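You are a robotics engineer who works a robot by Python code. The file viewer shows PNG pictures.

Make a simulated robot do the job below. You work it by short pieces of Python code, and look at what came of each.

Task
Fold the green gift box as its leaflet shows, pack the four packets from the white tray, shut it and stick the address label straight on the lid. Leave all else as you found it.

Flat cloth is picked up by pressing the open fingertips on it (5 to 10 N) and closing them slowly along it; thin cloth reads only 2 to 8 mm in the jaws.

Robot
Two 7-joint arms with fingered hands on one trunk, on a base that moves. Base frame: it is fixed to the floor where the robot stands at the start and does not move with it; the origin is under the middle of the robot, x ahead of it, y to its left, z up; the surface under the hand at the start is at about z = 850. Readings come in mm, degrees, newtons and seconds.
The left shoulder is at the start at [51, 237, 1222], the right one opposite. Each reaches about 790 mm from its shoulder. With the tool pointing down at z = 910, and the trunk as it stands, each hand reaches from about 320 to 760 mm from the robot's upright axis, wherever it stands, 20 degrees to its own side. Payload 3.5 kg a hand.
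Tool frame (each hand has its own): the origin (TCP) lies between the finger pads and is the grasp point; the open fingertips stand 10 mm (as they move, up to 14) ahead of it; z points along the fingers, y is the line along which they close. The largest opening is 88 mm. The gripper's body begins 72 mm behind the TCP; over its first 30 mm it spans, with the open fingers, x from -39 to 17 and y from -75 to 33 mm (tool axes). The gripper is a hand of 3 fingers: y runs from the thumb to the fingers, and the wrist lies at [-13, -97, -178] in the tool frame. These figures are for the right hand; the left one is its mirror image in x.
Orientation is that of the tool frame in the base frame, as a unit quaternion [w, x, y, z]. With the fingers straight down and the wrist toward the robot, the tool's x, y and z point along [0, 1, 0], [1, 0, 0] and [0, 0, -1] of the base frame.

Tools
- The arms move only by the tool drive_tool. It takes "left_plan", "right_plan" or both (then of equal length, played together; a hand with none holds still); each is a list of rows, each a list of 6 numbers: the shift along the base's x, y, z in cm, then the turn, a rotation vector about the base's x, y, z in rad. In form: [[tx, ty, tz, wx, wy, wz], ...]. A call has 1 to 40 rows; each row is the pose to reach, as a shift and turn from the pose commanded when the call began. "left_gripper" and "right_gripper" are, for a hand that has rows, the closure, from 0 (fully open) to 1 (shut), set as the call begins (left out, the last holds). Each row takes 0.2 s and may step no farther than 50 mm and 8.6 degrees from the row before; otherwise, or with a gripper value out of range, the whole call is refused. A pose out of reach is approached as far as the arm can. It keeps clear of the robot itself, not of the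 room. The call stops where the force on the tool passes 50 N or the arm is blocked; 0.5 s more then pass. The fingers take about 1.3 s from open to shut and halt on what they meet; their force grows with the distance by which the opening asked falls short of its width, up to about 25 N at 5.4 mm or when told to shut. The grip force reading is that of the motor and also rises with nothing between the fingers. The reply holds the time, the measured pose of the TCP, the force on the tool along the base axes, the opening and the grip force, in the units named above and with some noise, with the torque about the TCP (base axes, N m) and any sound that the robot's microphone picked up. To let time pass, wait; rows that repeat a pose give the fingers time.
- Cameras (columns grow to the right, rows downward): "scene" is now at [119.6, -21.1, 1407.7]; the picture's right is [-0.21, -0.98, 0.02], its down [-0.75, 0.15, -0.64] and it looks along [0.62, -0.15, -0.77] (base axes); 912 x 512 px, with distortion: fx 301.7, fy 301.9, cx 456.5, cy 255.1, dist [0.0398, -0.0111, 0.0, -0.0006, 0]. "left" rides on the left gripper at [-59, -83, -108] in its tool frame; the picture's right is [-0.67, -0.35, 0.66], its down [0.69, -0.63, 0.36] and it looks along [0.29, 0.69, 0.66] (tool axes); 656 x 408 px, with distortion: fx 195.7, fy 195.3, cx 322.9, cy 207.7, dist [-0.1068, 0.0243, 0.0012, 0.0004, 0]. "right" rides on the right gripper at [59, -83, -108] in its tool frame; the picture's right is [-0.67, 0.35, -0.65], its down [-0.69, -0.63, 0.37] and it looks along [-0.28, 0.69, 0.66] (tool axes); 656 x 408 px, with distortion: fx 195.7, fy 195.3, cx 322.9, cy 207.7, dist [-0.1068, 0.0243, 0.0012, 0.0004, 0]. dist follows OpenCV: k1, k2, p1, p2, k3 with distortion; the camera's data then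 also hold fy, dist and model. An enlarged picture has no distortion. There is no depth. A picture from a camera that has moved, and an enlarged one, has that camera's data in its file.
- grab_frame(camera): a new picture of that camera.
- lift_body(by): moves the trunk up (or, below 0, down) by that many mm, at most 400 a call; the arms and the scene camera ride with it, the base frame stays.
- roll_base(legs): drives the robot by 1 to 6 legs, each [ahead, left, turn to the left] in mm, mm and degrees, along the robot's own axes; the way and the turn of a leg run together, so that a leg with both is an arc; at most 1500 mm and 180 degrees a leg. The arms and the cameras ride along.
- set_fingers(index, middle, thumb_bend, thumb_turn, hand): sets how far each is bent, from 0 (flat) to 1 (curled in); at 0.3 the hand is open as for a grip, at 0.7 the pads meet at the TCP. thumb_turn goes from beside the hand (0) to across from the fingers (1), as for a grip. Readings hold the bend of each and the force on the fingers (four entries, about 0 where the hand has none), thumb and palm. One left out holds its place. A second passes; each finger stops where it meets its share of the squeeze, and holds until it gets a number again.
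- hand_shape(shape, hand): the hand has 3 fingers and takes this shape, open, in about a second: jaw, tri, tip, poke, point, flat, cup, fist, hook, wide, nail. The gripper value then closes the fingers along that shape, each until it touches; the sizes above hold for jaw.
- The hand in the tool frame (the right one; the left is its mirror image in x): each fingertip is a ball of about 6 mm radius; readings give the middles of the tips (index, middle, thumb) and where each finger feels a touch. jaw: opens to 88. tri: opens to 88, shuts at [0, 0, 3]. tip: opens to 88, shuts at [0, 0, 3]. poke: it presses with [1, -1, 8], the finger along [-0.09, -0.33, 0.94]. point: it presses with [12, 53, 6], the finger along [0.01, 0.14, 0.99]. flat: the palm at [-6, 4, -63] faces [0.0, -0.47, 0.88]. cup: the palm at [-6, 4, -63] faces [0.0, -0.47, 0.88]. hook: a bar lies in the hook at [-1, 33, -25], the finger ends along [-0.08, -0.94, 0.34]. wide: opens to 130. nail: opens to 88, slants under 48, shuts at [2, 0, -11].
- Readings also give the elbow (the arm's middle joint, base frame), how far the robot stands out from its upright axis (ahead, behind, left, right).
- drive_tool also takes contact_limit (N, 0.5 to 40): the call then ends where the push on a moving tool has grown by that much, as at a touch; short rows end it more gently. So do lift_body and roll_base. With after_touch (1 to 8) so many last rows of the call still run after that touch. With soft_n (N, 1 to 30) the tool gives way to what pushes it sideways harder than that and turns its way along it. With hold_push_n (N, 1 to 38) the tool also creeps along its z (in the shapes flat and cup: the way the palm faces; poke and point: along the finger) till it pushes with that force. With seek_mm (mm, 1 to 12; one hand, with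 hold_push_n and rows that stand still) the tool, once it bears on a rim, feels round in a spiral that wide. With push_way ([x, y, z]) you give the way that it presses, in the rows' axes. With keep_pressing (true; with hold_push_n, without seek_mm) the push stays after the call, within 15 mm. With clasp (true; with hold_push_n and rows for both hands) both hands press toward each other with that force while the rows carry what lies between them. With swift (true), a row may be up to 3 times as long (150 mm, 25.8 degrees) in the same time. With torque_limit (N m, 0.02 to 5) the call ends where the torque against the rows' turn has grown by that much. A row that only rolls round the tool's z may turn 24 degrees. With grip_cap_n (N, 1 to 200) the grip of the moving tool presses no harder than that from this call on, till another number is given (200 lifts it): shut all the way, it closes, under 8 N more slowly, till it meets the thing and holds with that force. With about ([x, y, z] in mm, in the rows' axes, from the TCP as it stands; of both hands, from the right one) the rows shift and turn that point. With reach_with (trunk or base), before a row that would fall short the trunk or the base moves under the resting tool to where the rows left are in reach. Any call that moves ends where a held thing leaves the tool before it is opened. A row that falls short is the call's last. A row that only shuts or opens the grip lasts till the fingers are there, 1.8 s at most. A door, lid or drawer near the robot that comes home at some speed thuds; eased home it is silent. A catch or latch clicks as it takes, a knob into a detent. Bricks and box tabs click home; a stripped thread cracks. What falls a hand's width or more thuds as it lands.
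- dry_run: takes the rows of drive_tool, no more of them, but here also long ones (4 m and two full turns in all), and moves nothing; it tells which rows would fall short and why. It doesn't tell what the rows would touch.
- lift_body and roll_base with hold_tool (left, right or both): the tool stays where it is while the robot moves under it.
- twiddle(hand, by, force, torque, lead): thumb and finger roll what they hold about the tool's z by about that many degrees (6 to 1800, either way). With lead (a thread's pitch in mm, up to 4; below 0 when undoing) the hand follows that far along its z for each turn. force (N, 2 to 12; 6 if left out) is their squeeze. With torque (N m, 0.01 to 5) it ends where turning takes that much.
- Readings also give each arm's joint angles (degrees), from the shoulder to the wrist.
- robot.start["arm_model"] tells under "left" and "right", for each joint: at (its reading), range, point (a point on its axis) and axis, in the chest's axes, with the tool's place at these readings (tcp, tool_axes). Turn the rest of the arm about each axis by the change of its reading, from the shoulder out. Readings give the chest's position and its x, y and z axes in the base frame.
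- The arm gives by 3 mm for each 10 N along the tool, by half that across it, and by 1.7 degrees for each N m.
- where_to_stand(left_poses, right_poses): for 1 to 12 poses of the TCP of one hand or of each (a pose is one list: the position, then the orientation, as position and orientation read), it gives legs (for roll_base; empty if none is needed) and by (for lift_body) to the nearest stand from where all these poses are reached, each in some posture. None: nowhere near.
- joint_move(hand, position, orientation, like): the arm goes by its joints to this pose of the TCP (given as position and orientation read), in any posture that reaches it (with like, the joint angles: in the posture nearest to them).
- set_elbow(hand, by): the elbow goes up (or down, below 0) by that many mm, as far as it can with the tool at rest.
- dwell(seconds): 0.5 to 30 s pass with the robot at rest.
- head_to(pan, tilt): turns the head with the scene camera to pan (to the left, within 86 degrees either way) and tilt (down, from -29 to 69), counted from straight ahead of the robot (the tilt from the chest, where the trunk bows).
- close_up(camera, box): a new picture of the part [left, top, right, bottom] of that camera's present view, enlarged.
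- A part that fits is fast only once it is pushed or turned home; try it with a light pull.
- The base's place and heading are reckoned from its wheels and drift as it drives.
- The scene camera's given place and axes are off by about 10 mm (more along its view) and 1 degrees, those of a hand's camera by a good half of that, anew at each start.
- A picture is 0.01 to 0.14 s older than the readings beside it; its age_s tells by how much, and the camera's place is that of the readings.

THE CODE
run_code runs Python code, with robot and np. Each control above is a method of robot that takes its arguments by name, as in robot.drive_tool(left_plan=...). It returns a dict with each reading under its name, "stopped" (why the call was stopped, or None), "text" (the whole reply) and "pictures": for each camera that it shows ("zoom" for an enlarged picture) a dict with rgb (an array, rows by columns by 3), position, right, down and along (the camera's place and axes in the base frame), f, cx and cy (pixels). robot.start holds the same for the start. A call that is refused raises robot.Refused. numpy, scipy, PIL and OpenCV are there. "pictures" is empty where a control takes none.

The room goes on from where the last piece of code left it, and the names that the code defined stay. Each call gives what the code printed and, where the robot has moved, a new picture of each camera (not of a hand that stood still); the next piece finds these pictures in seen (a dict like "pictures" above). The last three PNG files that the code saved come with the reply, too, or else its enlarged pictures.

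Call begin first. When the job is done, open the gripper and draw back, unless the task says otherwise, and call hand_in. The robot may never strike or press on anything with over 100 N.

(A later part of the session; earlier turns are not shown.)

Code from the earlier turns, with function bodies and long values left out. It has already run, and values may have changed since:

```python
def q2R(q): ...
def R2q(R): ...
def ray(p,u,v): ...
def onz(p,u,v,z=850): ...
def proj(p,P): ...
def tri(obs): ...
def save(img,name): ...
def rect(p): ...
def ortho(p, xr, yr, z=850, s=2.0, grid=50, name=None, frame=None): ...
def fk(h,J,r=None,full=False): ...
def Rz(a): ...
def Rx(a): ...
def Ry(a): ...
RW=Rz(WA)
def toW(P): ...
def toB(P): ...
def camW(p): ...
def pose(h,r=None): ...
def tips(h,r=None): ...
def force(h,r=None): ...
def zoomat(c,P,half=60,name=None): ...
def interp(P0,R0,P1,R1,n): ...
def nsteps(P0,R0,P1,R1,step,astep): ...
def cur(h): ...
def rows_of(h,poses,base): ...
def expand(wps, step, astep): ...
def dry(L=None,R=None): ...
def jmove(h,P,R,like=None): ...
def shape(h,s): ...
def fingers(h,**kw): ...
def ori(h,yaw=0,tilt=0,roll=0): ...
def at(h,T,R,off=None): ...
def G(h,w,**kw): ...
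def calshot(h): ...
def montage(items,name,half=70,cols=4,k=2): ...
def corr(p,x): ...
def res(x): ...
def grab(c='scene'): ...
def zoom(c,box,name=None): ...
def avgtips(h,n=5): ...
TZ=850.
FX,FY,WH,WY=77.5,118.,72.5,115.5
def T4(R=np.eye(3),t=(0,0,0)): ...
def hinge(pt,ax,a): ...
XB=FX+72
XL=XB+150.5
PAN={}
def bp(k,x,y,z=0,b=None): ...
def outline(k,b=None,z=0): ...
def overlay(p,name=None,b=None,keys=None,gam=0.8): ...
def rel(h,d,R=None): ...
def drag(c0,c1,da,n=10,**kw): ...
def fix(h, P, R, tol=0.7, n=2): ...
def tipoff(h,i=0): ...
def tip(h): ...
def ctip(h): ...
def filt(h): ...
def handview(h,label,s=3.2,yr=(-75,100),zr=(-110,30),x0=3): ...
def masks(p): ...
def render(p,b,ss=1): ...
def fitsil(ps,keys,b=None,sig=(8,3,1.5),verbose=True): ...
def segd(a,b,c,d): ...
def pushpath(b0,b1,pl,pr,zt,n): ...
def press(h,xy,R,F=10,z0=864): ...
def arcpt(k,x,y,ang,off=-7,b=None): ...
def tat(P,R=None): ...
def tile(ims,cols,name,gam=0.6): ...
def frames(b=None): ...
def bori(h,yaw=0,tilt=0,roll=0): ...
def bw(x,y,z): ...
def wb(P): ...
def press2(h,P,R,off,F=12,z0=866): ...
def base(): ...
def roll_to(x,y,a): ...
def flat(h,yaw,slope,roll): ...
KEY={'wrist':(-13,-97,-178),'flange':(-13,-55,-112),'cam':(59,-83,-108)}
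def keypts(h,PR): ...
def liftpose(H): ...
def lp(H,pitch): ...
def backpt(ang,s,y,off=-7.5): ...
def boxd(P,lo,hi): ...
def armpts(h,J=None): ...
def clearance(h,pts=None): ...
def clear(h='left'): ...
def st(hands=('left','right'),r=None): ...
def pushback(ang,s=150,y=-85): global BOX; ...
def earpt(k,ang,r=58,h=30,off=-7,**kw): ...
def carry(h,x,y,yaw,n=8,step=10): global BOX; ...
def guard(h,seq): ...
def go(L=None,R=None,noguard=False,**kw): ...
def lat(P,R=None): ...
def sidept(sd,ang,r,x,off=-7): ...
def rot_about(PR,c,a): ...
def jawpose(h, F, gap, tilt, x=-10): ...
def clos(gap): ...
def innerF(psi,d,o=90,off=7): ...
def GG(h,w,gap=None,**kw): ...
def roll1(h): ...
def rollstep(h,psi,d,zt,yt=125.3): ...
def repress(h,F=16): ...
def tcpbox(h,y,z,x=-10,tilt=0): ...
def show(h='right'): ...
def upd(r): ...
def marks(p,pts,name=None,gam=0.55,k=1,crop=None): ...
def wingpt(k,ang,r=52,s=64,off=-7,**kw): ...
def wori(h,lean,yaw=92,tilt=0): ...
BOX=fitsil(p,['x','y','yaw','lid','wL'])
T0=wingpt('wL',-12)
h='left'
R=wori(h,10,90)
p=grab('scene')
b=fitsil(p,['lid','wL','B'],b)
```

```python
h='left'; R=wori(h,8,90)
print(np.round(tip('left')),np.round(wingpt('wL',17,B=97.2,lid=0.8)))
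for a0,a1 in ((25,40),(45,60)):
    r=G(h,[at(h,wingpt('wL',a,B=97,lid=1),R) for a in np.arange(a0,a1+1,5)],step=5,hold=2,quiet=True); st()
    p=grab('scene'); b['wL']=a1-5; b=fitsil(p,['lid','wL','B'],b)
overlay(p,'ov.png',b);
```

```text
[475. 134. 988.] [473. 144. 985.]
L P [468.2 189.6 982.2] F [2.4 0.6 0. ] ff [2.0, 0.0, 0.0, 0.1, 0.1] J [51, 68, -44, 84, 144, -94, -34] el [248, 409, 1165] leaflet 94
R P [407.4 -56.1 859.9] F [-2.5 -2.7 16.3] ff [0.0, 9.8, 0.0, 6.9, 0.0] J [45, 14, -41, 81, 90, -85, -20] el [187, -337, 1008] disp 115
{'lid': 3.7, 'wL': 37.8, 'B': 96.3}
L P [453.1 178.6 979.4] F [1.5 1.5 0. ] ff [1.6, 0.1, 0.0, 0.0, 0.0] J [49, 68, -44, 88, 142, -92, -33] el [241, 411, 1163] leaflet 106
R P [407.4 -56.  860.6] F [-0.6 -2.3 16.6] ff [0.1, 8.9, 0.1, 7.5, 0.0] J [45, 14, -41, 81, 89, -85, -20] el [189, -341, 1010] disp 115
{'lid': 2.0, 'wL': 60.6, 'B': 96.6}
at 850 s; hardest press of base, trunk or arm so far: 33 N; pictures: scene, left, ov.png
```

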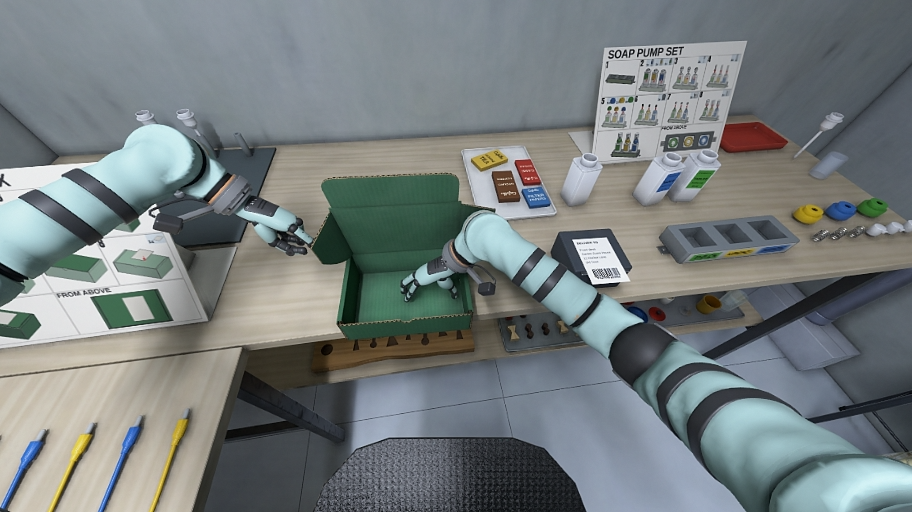

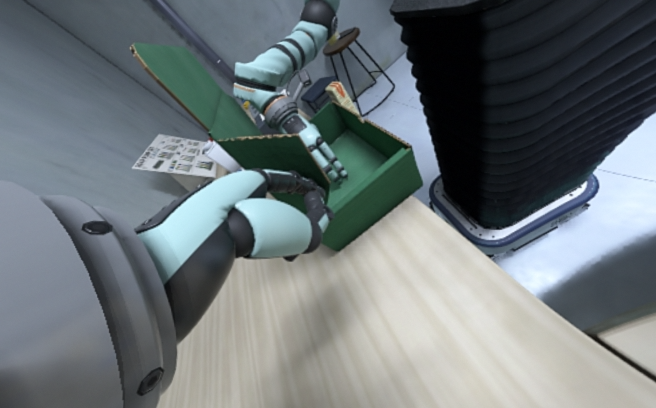

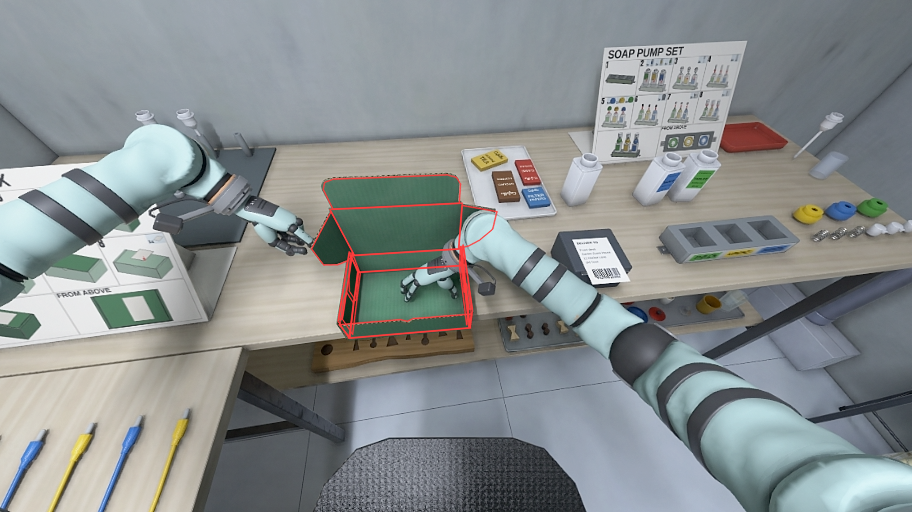

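```python
for a0,a1,Bb,ld in ((65,85,95,1),(90,105,93,0)):
    r=G(h,[at(h,wingpt('wL',a,r=48,s=68,B=Bb,lid=ld),R) for a in np.arange(a0,a1+1,5)],step=5,hold=2,quiet=True); st()
    p=grab('scene'); b['wL']=a1; b=fitsil(p,['lid','wL','B'],b)
overlay(p,'ov.png',b);
```

```text
L P [452.3 158.4 983.1] F [0.3 1.8 0. ] ff [1.7, 0.0, 0.0, 0.0, 0.0] J [50, 67, -44, 90, 140, -90, -30] el [246, 405, 1164] leaflet 124
R P [407.4 -55.7 860.7] F [ 0.3 -1.6 16.8] ff [0.1, 8.0, 0.0, 8.6, 0.1] J [45, 14, -41, 81, 89, -85, -20] el [189, -341, 1010] disp 115
{'lid': 0.9, 'wL': 86.4, 'B': 93.0}
L P [454.  142.2 986. ] F [-0.4  1.9  0.1] ff [2.0, 0.0, 0.1, 0.0, 0.1] J [52, 65, -45, 90, 139, -90, -28] el [258, 396, 1161] leaflet 136
R P [407.4 -55.9 860.9] F [-0.1 -1.4 16.1] ff [0.0, 10.2, 0.0, 6.9, 0.0] J [45, 14, -41, 81, 89, -85, -20] el [189, -341, 1010] disp 115
{'lid': -7.0, 'wL': 108.3, 'B': 96.2}
at 858 s; hardest press of base, trunk or arm so far: 33 N; pictures: scene, left, ov.png
```

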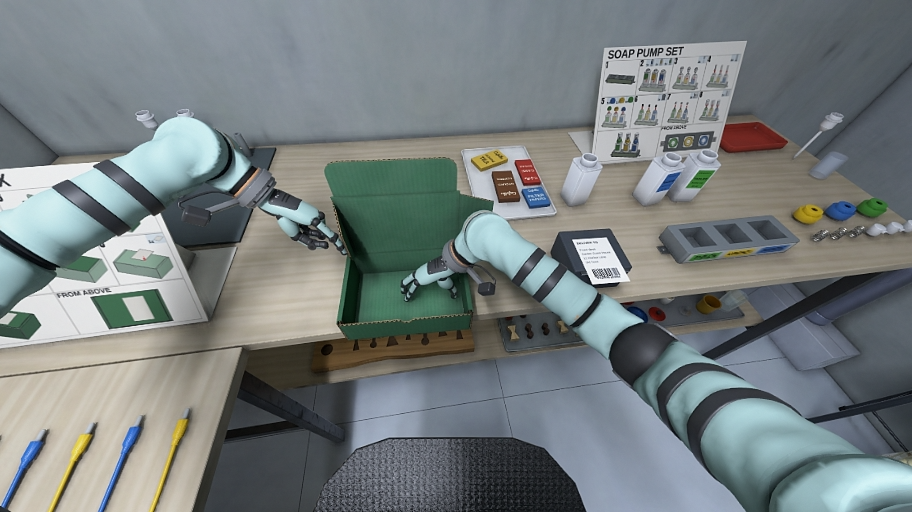

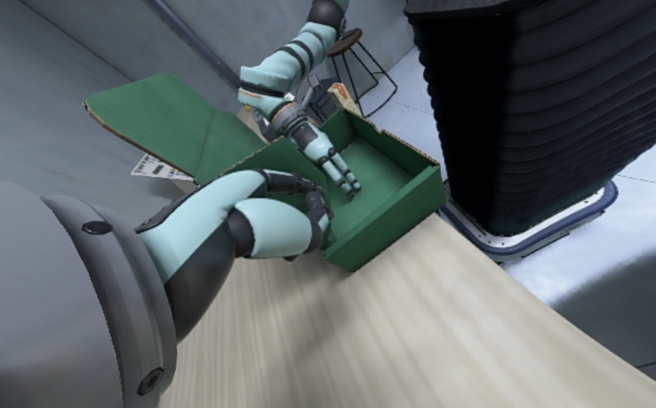

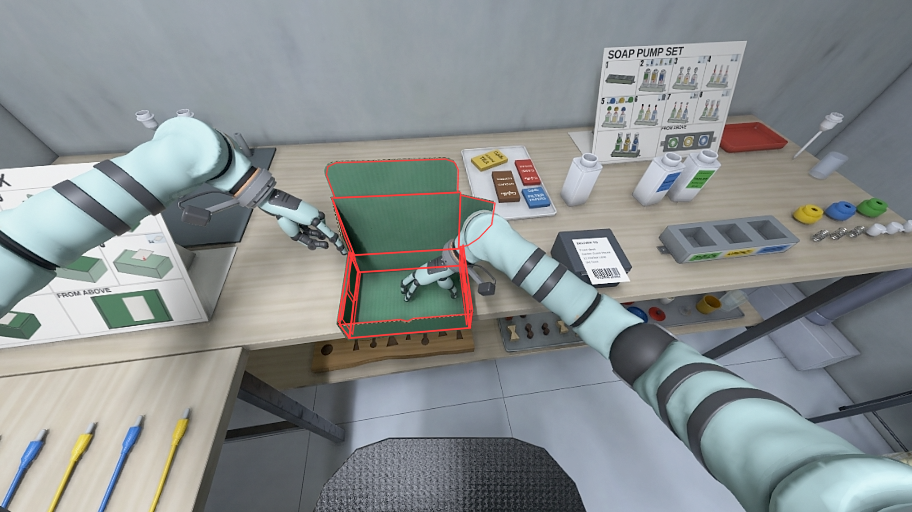

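```python
r=G(h,[at(h,wingpt('wL',a,r=46,s=68,B=90,lid=-2),R) for a in np.arange(110,123,4)],step=4,hold=2,quiet=True); st()
p=grab('scene'); b['wL']=122; b['B']=90; b=fitsil(p,['lid','wL'],b); overlay(p,'ov0.png',b)
print(wb(tip('left')))
r=G(h,[at(h,wingpt('wL',a,r=46,s=68,B=90,lid=-2),R) for a in np.arange(115,60,-8)],step=6,hold=2,quiet=True); st()
p=grab('scene'); b['wL']=90; b=fitsil(p,['lid','wL','B'],b); overlay(p,'ov.png',b)
z=zoomat('scene',bw(60,100,130),70,'z.png')
```

```text
L P [467.8 128.3 991.8] F [-0.6  2.3  0.3] ff [2.4, 0.1, 0.1, 0.0, 0.1] J [55, 62, -46, 87, 139, -91, -27] el [270, 385, 1160] leaflet 140
R P [407.3 -55.9 860.6] F [-0.  -2.2 16.3] ff [0.0, 8.4, 0.0, 7.8, 0.0] J [45, 14, -41, 81, 89, -85, -20] el [189, -341, 1010] disp 115
{'lid': -1.9, 'wL': 122.0}
[ 34.7  90.8 143.7]
L P [474.1 170.4 990.4] F [-0.4 -0.   0.1] ff [0.0, 0.0, 0.0, 0.0, 0.0] J [53, 65, -44, 83, 143, -95, -32] el [257, 396, 1166] leaflet 107
R P [407.3 -55.9 860.6] F [-0.1 -1.4 16.2] ff [0.1, 7.9, 0.0, 8.3, 0.0] J [45, 14, -41, 81, 89, -85, -20] el [189, -341, 1010] disp 115
{'lid': 1.4, 'wL': 91.5, 'B': 89.8}
at 869 s; hardest press of base, trunk or arm so far: 33 N; pictures: scene, left, ov0.png, ov.png, z.png
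```

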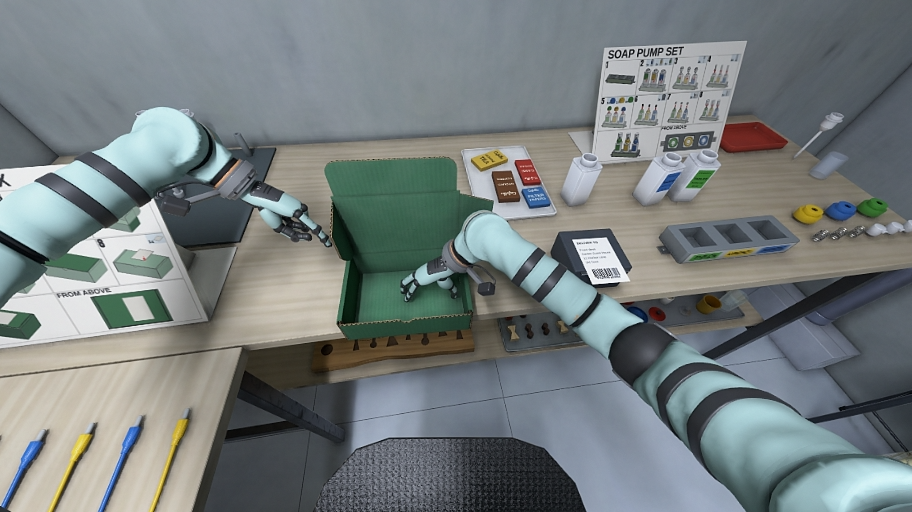

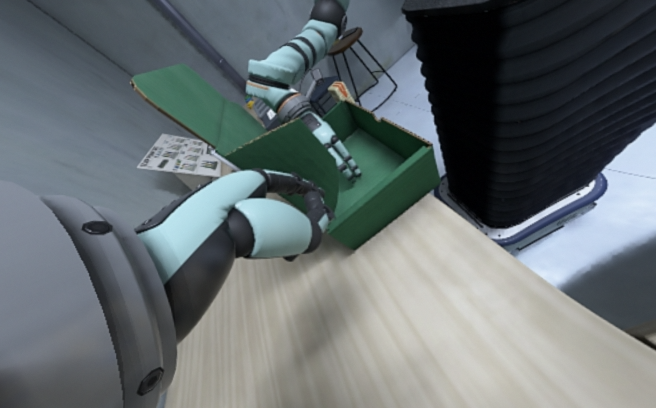

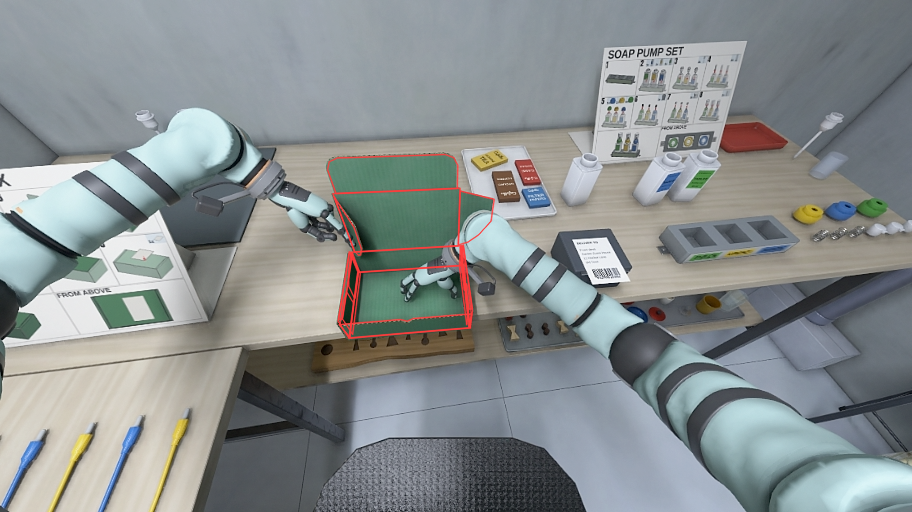

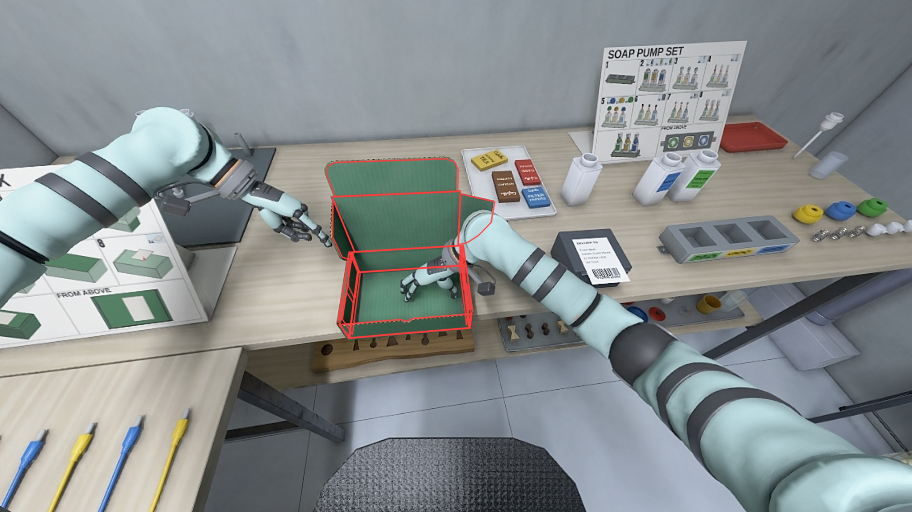

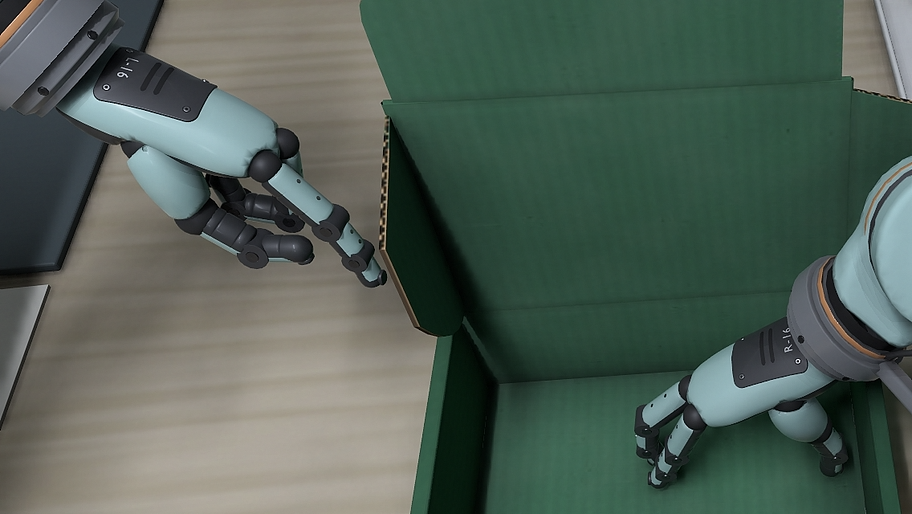

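```python
BOX=dict(b)
G('left',[rel('left',(0,25,10)),rel('left',(-10,25,110))],quiet=True)
G('right',rel('right',(0,0,110)),quiet=True); st()
print(PAN['tuck'],PAN['lid'])
print(KEY)
def pinchR(down=30,b=None):
    Fm=frames(b)['lid'][:3,:3]   # x: up along the lid, y: box y, z: inner normal
    z=np.cos(np.radians(down))*Fm[:,1]-np.sin(np.radians(down))*Fm[:,0]
    y=-Fm[:,2]; return np.stack([np.cross(y,z),y,z],1)
Rp=pinchR(); print(np.round(Rp,2))
Pp=bp('lid',XB+128,-94,0); print(Pp,wb(Pp),keypts('right',(Pp,Rp)))
dry(R=[(Pp-Rp[:,2]*80+np.array([-60,0,0]),Rp),(Pp-Rp[:,2]*70,Rp),(Pp,Rp)])
```

```text
L P [ 465.6  197.3 1101. ] F [0.1 0.1 0.6] ff [0.0, 0.0, 0.0, 0.0, 0.0] J [62, 75, -43, 86, 157, -106, -22] el [251, 413, 1228] leaflet 170
R P [407.4 -52.9 964.6] F [ 0.1 -0.2 -0.2] ff [0.1, 0.0, 0.1, 0.0, 0.0] J [55, 20, -41, 91, 100, -93, -3] el [224, -360, 1060] disp 142
('lid', (300.0, 0), (0, -1, 0), [(300.0, -102.5), (345.0, -102.5), (359.0, -96), (365.0, -82), (365.0, 82), (359.0, 96), (345.0, 102.5), (300.0, 102.5)]) ('B', (149.5, 0), (0, -1, 0), [(149.5, -107.5), (300.0, -107.5), (300.0, 107.5), (149.5, 107.5)])
{'wrist': (-13, -97, -178), 'flange': (-13, -55, -112), 'cam': (59, -83, -108)}
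[[ 0.   1.   0.1]
 [ 0.5 -0.   0.9]
 [ 0.9  0.  -0.5]]
[ 486.4 -109.7 1051. ] [ 75. -94. 201.] {'wrist': [381, -266, 1127], 'flange': [426, -211, 1095], 'cam': [399, -170, 1154]}
every row is in reach
right fingertips at the last pose, as now bent (base frame): [[682.0, 8.0, 1056.0], [681.0, 1.0, 1042.0], [586.0, 33.0, 1049.0]]
at 874 s; hardest press of base, trunk or arm so far: 33 N; pictures: scene, right, left
```

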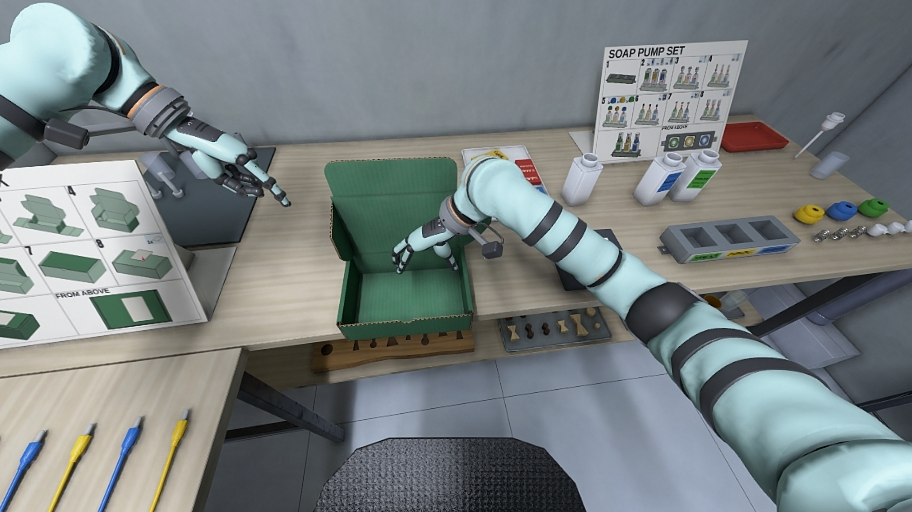

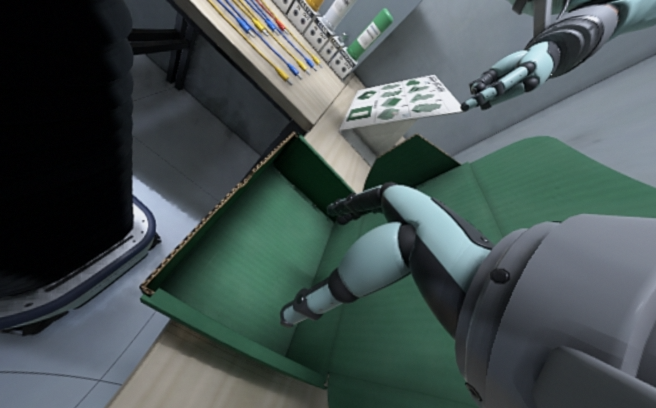

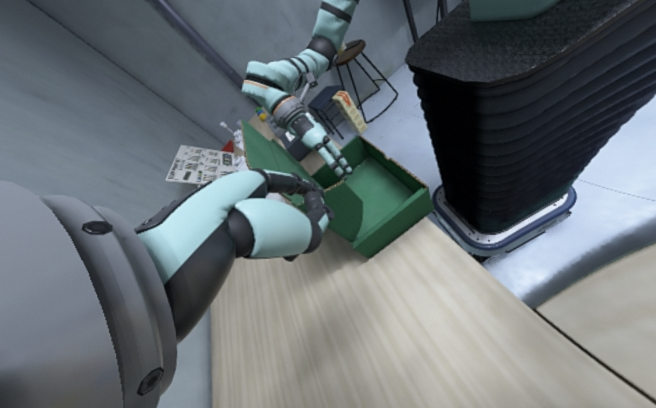

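```python
h='right'
P0,R0=cur(h)
G(h,[(np.array([400,-110,1060.]),R0),(np.array([390,-190,1100.]),R0)],quiet=True); st(h)
GG(h,[(np.array([400,-195,1105.]),Rp)],gap=50,quiet=True); st(h)
G(h,[(Pp-Rp[:,2]*90,Rp)],quiet=True); st(h)
p=grab('scene'); BOX=fitsil(p,['x','y','yaw','lid','B','wL']); overlay(p,'ov.png'); print(tips(h))
```

```text
R P [ 390.5 -191.1 1098.8] F [ 0.2 -0.4  0.7] ff [0.0, 0.0, 0.1, 0.0, 0.0] J [61, 44, -30, 103, 130, -106, 4] el [208, -466, 1139] disp 220
R P [ 399.1 -197.2 1104.1] F [-0.2 -1.   0.2] ff [0.1, 0.0, 0.0, 0.1, 0.1] J [30, 49, -16, 125, 85, -62, 84] el [91, -506, 1049] disp 219
R P [ 482.8 -187.3 1097.9] F [-0.4 -0.  -0.4] ff [0.0, 0.0, 0.0, 0.1, 0.1] J [41, 40, -20, 105, 87, -61, 73] el [149, -472, 1051] disp 174
{'x': 413.6, 'y': -12.1, 'yaw': -2.0, 'lid': -1.4, 'B': 91.3, 'wL': 93.2}
[[ 507.5 -182.1 1101.5]
 [ 508.6 -189.8 1088.7]
 [ 458.1 -184.4 1095.8]]
at 880 s; hardest press of base, trunk or arm so far: 33 N; pictures: scene, right, ov.png
```

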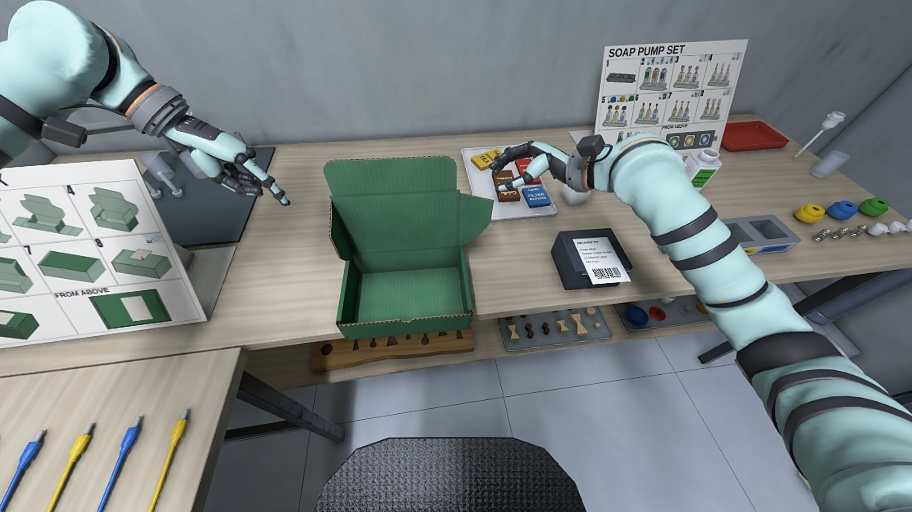

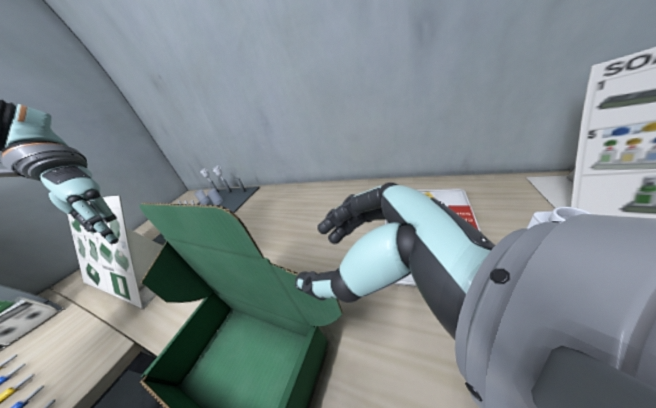

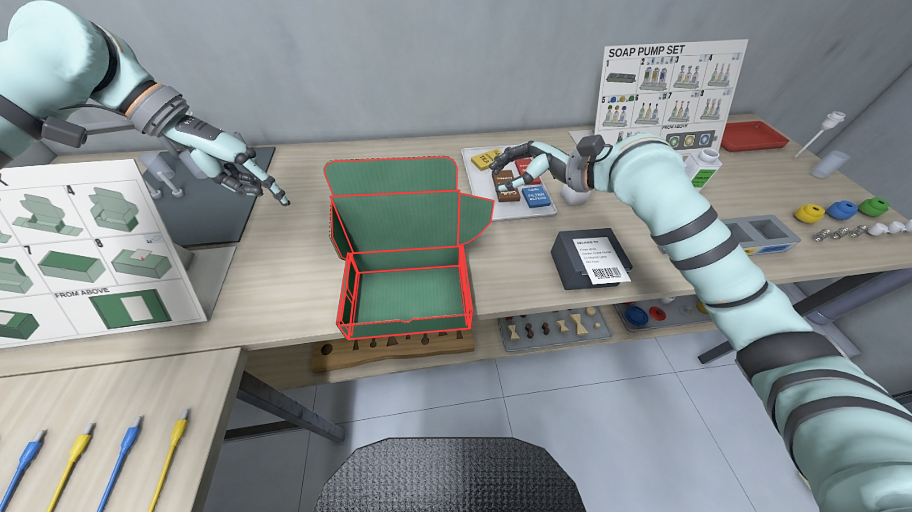

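```python
h='right'
Rp=pinchR(); Pp=bp('lid',XB+127,-95,0); print(Pp,wb(Pp))
G(h,[(Pp-Rp[:,2]*60,Rp),(Pp,Rp)],step=10,quiet=True); st(h)
GG(h,[(Pp,Rp)],gap=22,hold=4,quiet=True); st(h); print(wb(tips(h)))
G(h,[(Pp,Rp)],rg=1.0,hold=6,quiet=True); st(h); print(wb(tips(h)))
zoomat('scene',Pp,70,'z.png');
```

```text
[ 486.6 -109.7 1050. ] [ 76.3 -95.  200. ]
R P [ 485.6 -110.9 1047.9] F [ 0.3 -0.7 -0.1] ff [0.0, 0.0, 0.1, 0.1, 0.0] J [41, 30, -28, 103, 72, -58, 78] el [166, -423, 1023] disp 137
R P [ 485.7 -111.  1050.4] F [-0.1 -0.2 -0.1] ff [0.1, 0.1, 0.0, 0.1, 0.1] J [41, 30, -28, 103, 72, -58, 79] el [164, -423, 1025] disp 138
[[  80.8  -89.8  195.8]
 [  86.1 -104.3  197.7]
 [  59.7  -96.4  198.4]]
R P [ 486.2 -110.9 1049.3] F [ 0.1 -0.1  0.2] ff [15.8, 8.1, 0.0, 23.9, 0.1] J [41, 30, -28, 103, 72, -58, 79] el [164, -422, 1021] disp 138
[[  73.8  -90.4  194.6]
 [  80.3 -103.9  197.4]
 [  67.2  -96.7  198.1]]
at 886 s; hardest press of base, trunk or arm so far: 33 N; pictures: scene, right, z.png
```

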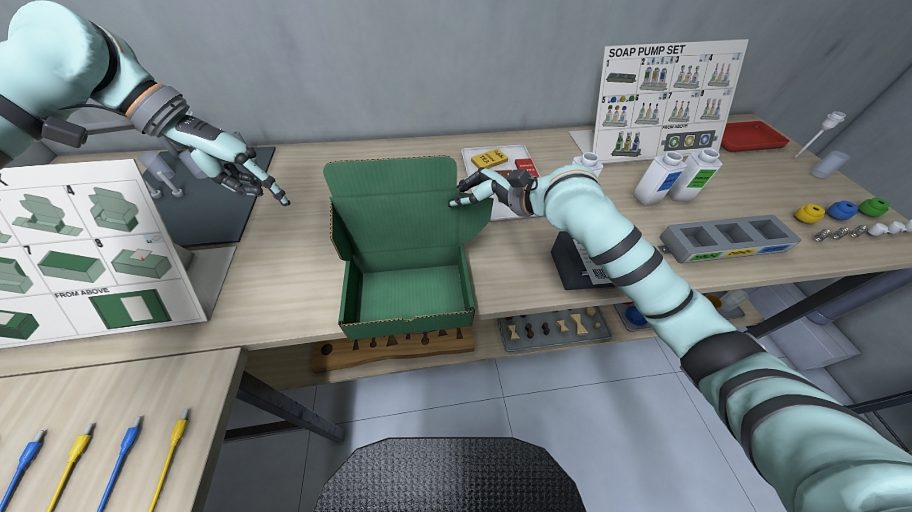

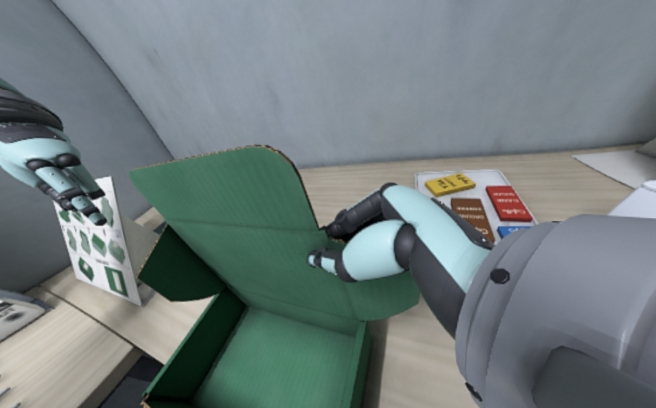

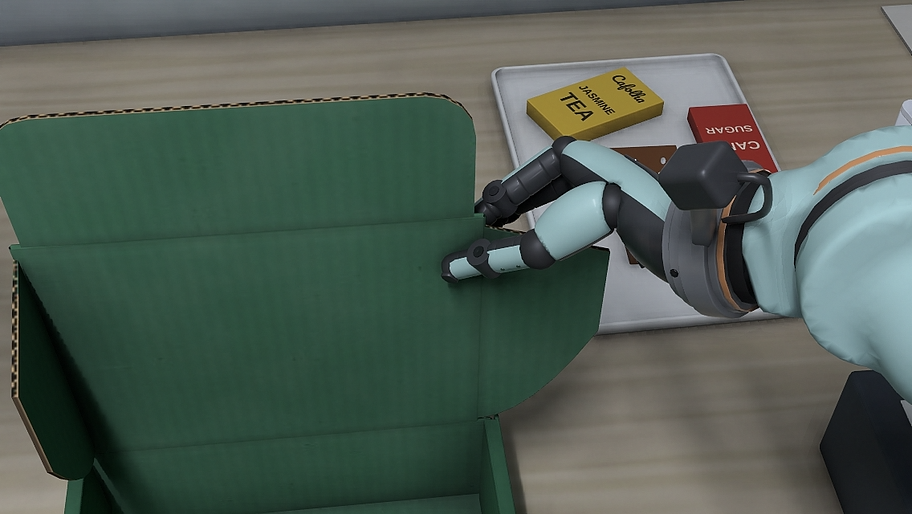

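```python
repress('right',8)
p=grab('scene'); BOX=fitsil(p,['x','y','yaw','lid','B','tuck'])
def tuckpt(ang,r=52,y=-84,off=-7,**kw):
    bb=dict(BOX); bb['tuck']=ang; bb.update(kw); return bp('tuck',XL+r,y,off,bb)
h='left'; R=wori(h,8,86)
T0=tuckpt(-14); print(T0,wb(T0))
w=[at(h,np.array([470,120,1175.]),R),at(h,np.array([T0[0],T0[1],1175.]),R),at(h,T0,R)]
dry(L=w+[at(h,tuckpt(a),R) for a in (30,60,90,112)])
print([keypts(h,x) for x in w+[at(h,tuckpt(112),R)]], keypts('right',cur('right')))
```

```text
R P [ 486.7 -110.2 1048.7] F [0.5 0.8 9. ] ff [16.5, 10.2, 0.0, 26.1, 0.0] J [41, 30, -28, 103, 72, -57, 78] el [166, -424, 1022] disp 137
{'x': 415.6, 'y': -13.8, 'yaw': -0.3, 'lid': -1.7, 'B': 91.9, 'tuck': 0.8}
[ 509.   -98.4 1122.3] [ 93.9 -84.  272.3]
every row is in reach
left fingertips at the last pose, as now bent (base frame): [[592.0, 43.0, 1060.0], [629.0, 95.0, 1106.0], [598.0, 69.0, 1084.0]]
[{'wrist': [510, 270, 1349], 'flange': [503, 228, 1283], 'cam': [430, 252, 1290]}, {'wrist': [549, 52, 1349], 'flange': [542, 10, 1283], 'cam': [469, 33, 1290]}, {'wrist': [549, 52, 1297], 'flange': [542, 10, 1231], 'cam': [469, 33, 1237]}, {'wrist': [479, 52, 1235], 'flange': [472, 11, 1169], 'cam': [399, 34, 1175]}] {'wrist': [384, -267, 1123], 'flange': [428, -211, 1090], 'cam': [402, -171, 1150]}
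at 892 s; hardest press of base, trunk or arm so far: 33 N; pictures: scene
```

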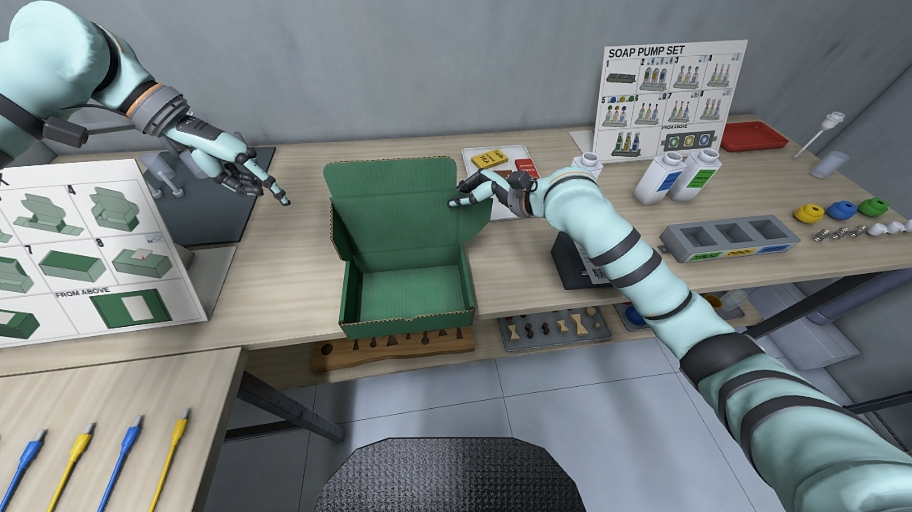

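```python
G(h,w[:2],quiet=True); st(h)
G(h,w[2:],step=12,quiet=True); st(h)
for a0,a1 in ((-8,16),(20,40)):
    r=G(h,[at(h,tuckpt(a),R) for a in np.arange(a0,a1+1,4)],step=5,hold=2,quiet=True); st()
p=grab('scene'); b=dict(BOX); b['tuck']=38; b=fitsil(p,['x','y','yaw','lid','B','tuck'],b); overlay(p,'ov.png',b);
```

```text
L P [ 520.1  -47.2 1173.9] F [ 0.9 -0.1 -0.1] ff [0.0, 0.1, 0.0, 0.0, 0.0] J [91, 42, -54, 64, 143, -100, -2] el [346, 236, 1262] leaflet 268
L P [ 517.8  -45.9 1122.7] F [ 0.3  0.2 -0.8] ff [0.1, 0.0, 0.1, 0.0, 0.0] J [85, 42, -54, 69, 138, -94, -4] el [347, 245, 1230] leaflet 247
L P [ 490.4  -45.3 1124.7] F [ 2.7 -0.2 -0. ] ff [2.5, 0.0, 0.0, 0.0, 0.0] J [83, 46, -54, 79, 136, -91, 1] el [344, 266, 1228] leaflet 242
R P [ 485.9 -110.5 1046.6] F [-3.5  1.   7.2] ff [15.4, 9.1, 0.0, 28.1, 0.0] J [41, 30, -28, 103, 72, -58, 79] el [166, -425, 1018] disp 136
L P [ 470.4  -44.7 1118.5] F [4.7 0.9 3.1] ff [5.8, 0.0, 0.0, 0.0, 0.0] J [81, 48, -54, 85, 134, -88, 3] el [340, 281, 1223] leaflet 239
R P [ 484.3 -110.9 1047.5] F [-7.2  0.4  5.1] ff [13.1, 8.7, 0.0, 28.3, 0.0] J [41, 30, -28, 103, 72, -58, 79] el [166, -425, 1018] disp 136
{'x': 423.7, 'y': -12.8, 'yaw': -1.7, 'lid': -0.1, 'B': 93.7, 'tuck': 27.8}
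at 900 s; hardest press of base, trunk or arm so far: 33 N; pictures: scene, left, ov.png
```

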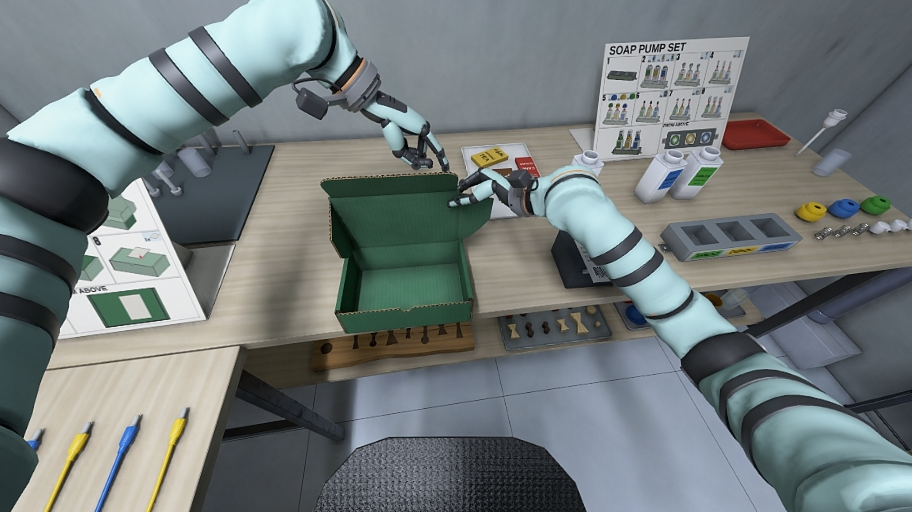

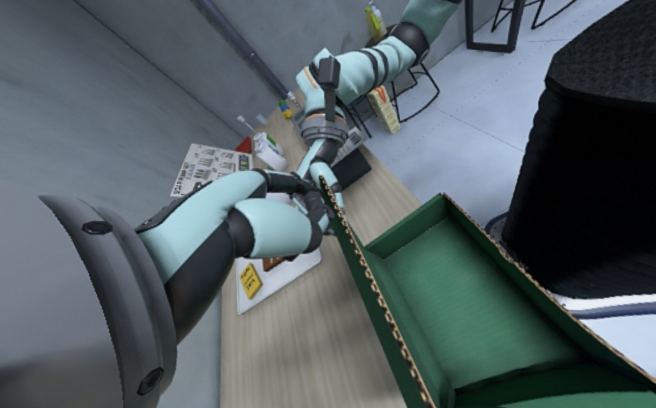

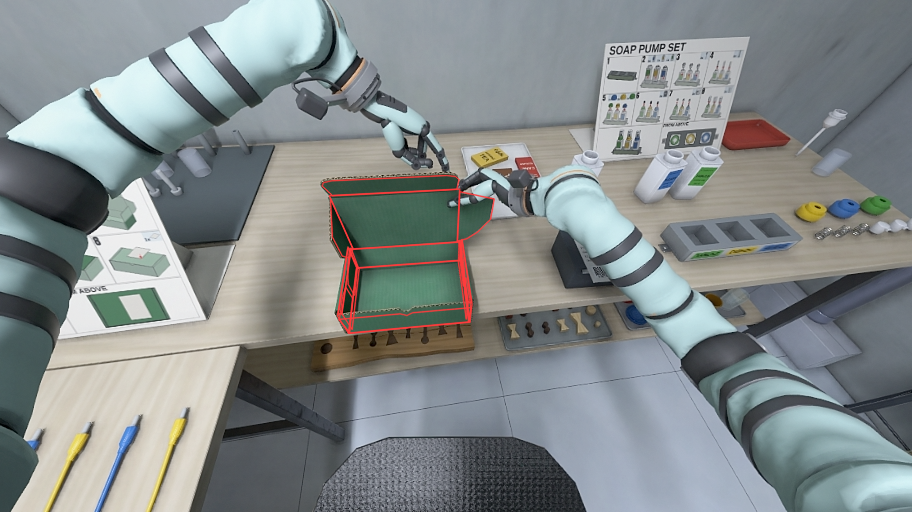

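```python
def frames(b=None):
    b=b or BOX; pt=b.get('pitch',0)
    Fm={'floor':T4(Rz(b['yaw']),(b['x'],b['y'],TZ+1+b.get('dz',0)))@(hinge((-FX,0),(0,-1,0),pt) if pt>=0 else hinge((FX,0),(0,-1,0),pt))}
    for k,(par,pt,ax,o) in PAN.items():
        if par: Fm[k]=Fm[par]@hinge(pt,ax,b[k])
    return Fm
b=dict(BOX); b.update(tuck=25,pitch=-8,lid=10,B=92)
b=fitsil(p,['x','y','yaw','lid','B','tuck','pitch'],b); overlay(p,'ov.png',b)
zoomat('scene',bw(20,0,130),110,'z.png');
```

```text
{'x': 413.8, 'y': -13.1, 'yaw': -1.3, 'lid': 12.1, 'B': 91.4, 'tuck': 24.0, 'pitch': -8.1}
at 900 s; hardest press of base, trunk or arm so far: 33 N; pictures: ov.png, z.png
```

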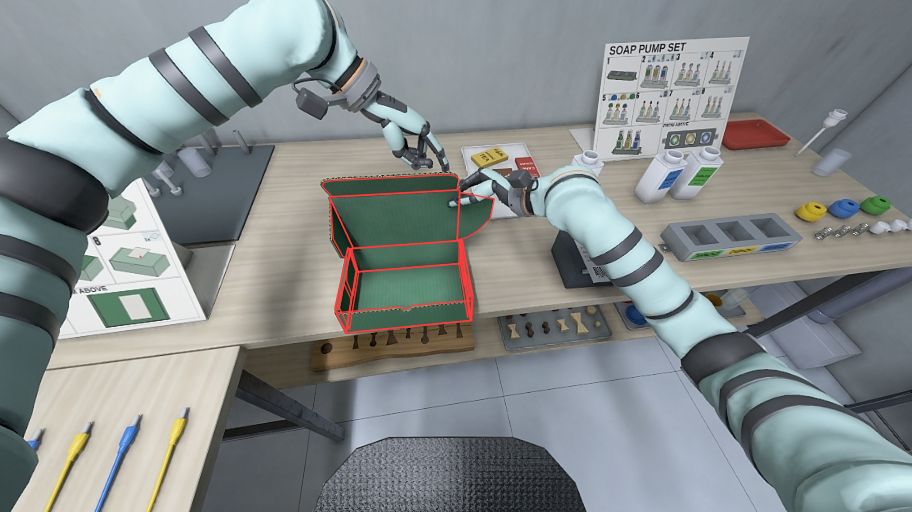

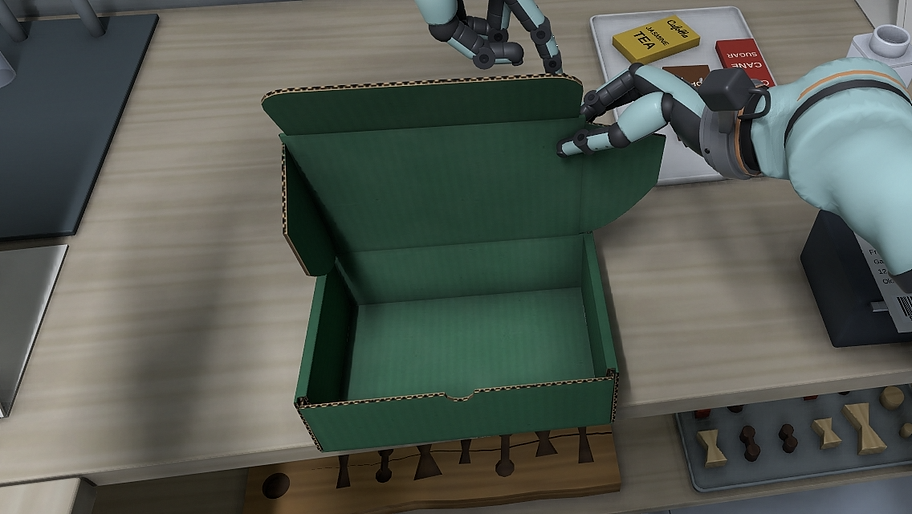

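```python
def tuckpt2(b,ang,r=52,y=-84,off=-7):
    bb=dict(b); bb['tuck']=ang; return bp('tuck',XL+r,y,off,bb)
print(np.round(tip('left')),np.round(tuckpt2(b,24)))
h='left'
for a1 in (40,55):
    r=G(h,[at(h,tuckpt2(b,a,r=51,off=-5),R) for a in np.arange(b['tuck']+4,a1+1,4)],step=5,hold=2,quiet=True); st()
    p=grab('scene'); b['tuck']=a1; b=fitsil(p,['x','y','yaw','lid','tuck','pitch'],b)
overlay(p,'ov.png',b);
```

```text
[ 462.  -98. 1120.] [ 464.  -98. 1121.]
L P [ 461.1  -46.3 1111.9] F [4.8 1.2 2.7] ff [5.5, 0.0, 0.0, 0.0, 0.1] J [80, 49, -54, 89, 133, -86, 4] el [334, 288, 1218] leaflet 236
R P [ 484.3 -111.1 1047.3] F [-7.5 -0.2  4.6] ff [11.3, 9.3, 0.0, 27.4, 0.1] J [41, 30, -28, 103, 72, -58, 79] el [166, -425, 1018] disp 136
{'x': 415.2, 'y': -12.8, 'yaw': -2.0, 'lid': 13.1, 'tuck': 39.0, 'pitch': -8.4}
L P [ 450.2  -45.8 1099.8] F [4.1 0.4 3.1] ff [4.9, 0.0, 0.0, 0.0, 0.1] J [78, 50, -54, 92, 131, -84, 5] el [334, 293, 1213] leaflet 232
R P [ 484.4 -111.4 1047.3] F [-6.5 -0.7  3.9] ff [11.2, 9.9, 0.1, 27.0, 0.1] J [41, 30, -28, 103, 72, -58, 79] el [166, -425, 1018] disp 136
{'x': 416.1, 'y': -13.2, 'yaw': -1.9, 'lid': 12.3, 'tuck': 54.7, 'pitch': -7.8}
at 903 s; hardest press of base, trunk or arm so far: 33 N; pictures: scene, left, ov.png
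```

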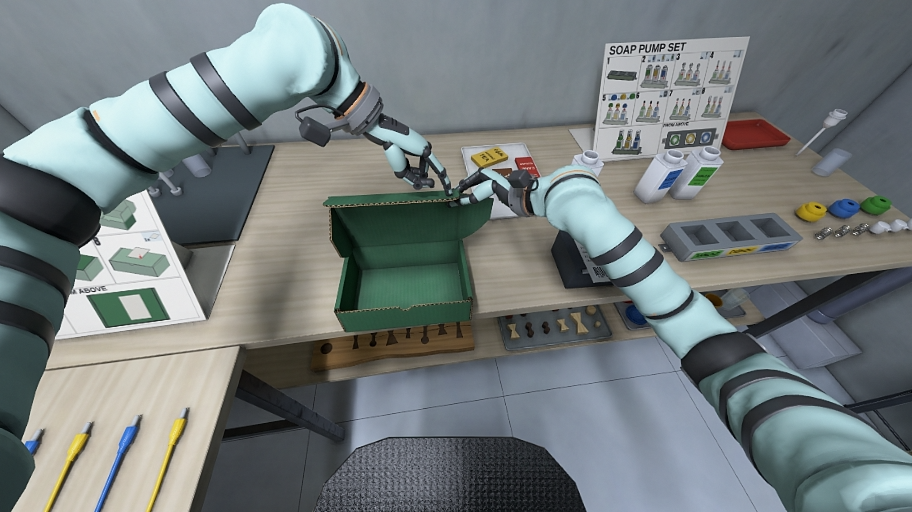

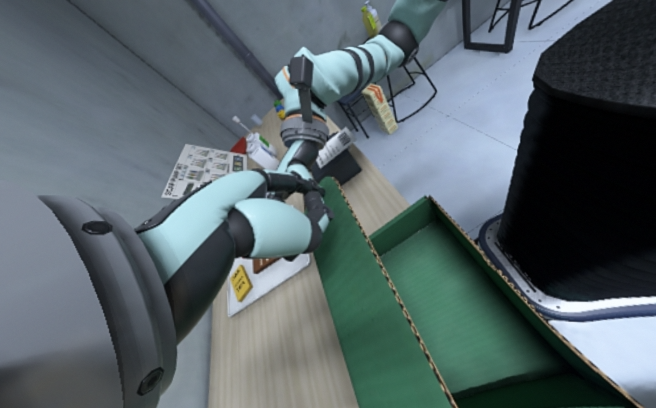

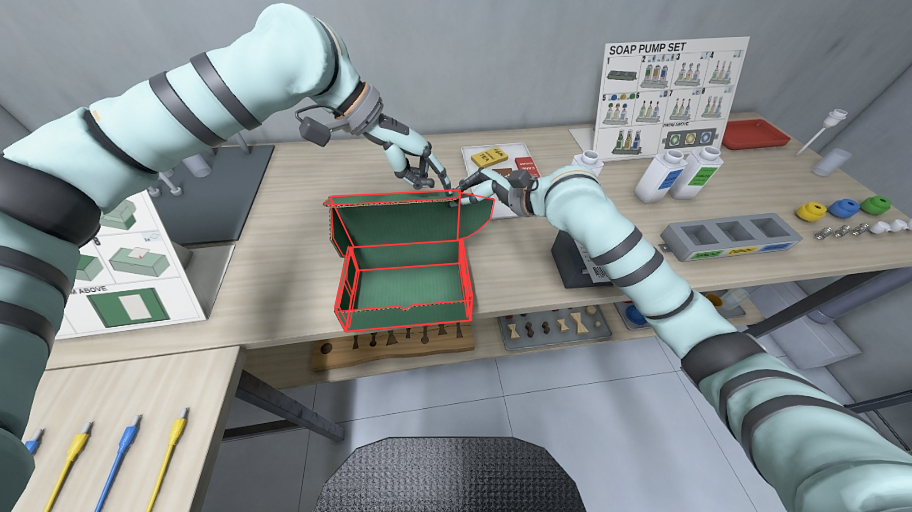

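```python
for a1 in (75,95):
    r=G(h,[at(h,tuckpt2(b,a,r=50,off=-5),R) for a in np.arange(b['tuck']+4,a1+1,4)],step=5,hold=2,quiet=True); st()
    p=grab('scene'); b['tuck']=a1; b=fitsil(p,['x','y','yaw','lid','tuck','pitch'],b)
overlay(p,'ov.png',b);
```

```text
L P [ 443.4  -45.9 1085.6] F [ 2.3 -0.   4.2] ff [4.5, 0.0, 0.0, 0.0, 0.1] J [76, 50, -54, 94, 129, -83, 5] el [335, 297, 1204] leaflet 228
R P [ 484.6 -110.5 1046.4] F [-4.1  0.1  4. ] ff [11.9, 10.3, 0.1, 25.9, 0.1] J [41, 30, -28, 103, 72, -58, 78] el [166, -425, 1018] disp 136
{'x': 417.5, 'y': -12.8, 'yaw': -1.5, 'lid': 12.4, 'tuck': 73.2, 'pitch': -7.3}
L P [ 441.   -43.5 1069.1] F [ 1.4 -0.6  4.5] ff [4.2, 0.1, 0.0, 0.0, 0.1] J [74, 49, -54, 95, 127, -81, 4] el [328, 299, 1194] leaflet 222
R P [ 484.9 -110.6 1046.5] F [-2.7  0.5  4.3] ff [12.6, 10.5, 0.0, 25.4, 0.1] J [41, 30, -28, 103, 72, -58, 78] el [166, -425, 1018] disp 135
{'x': 417.1, 'y': -12.8, 'yaw': -1.5, 'lid': 10.9, 'tuck': 92.4, 'pitch': -6.6}
at 906 s; hardest press of base, trunk or arm so far: 33 N; pictures: scene, left, ov.png
```

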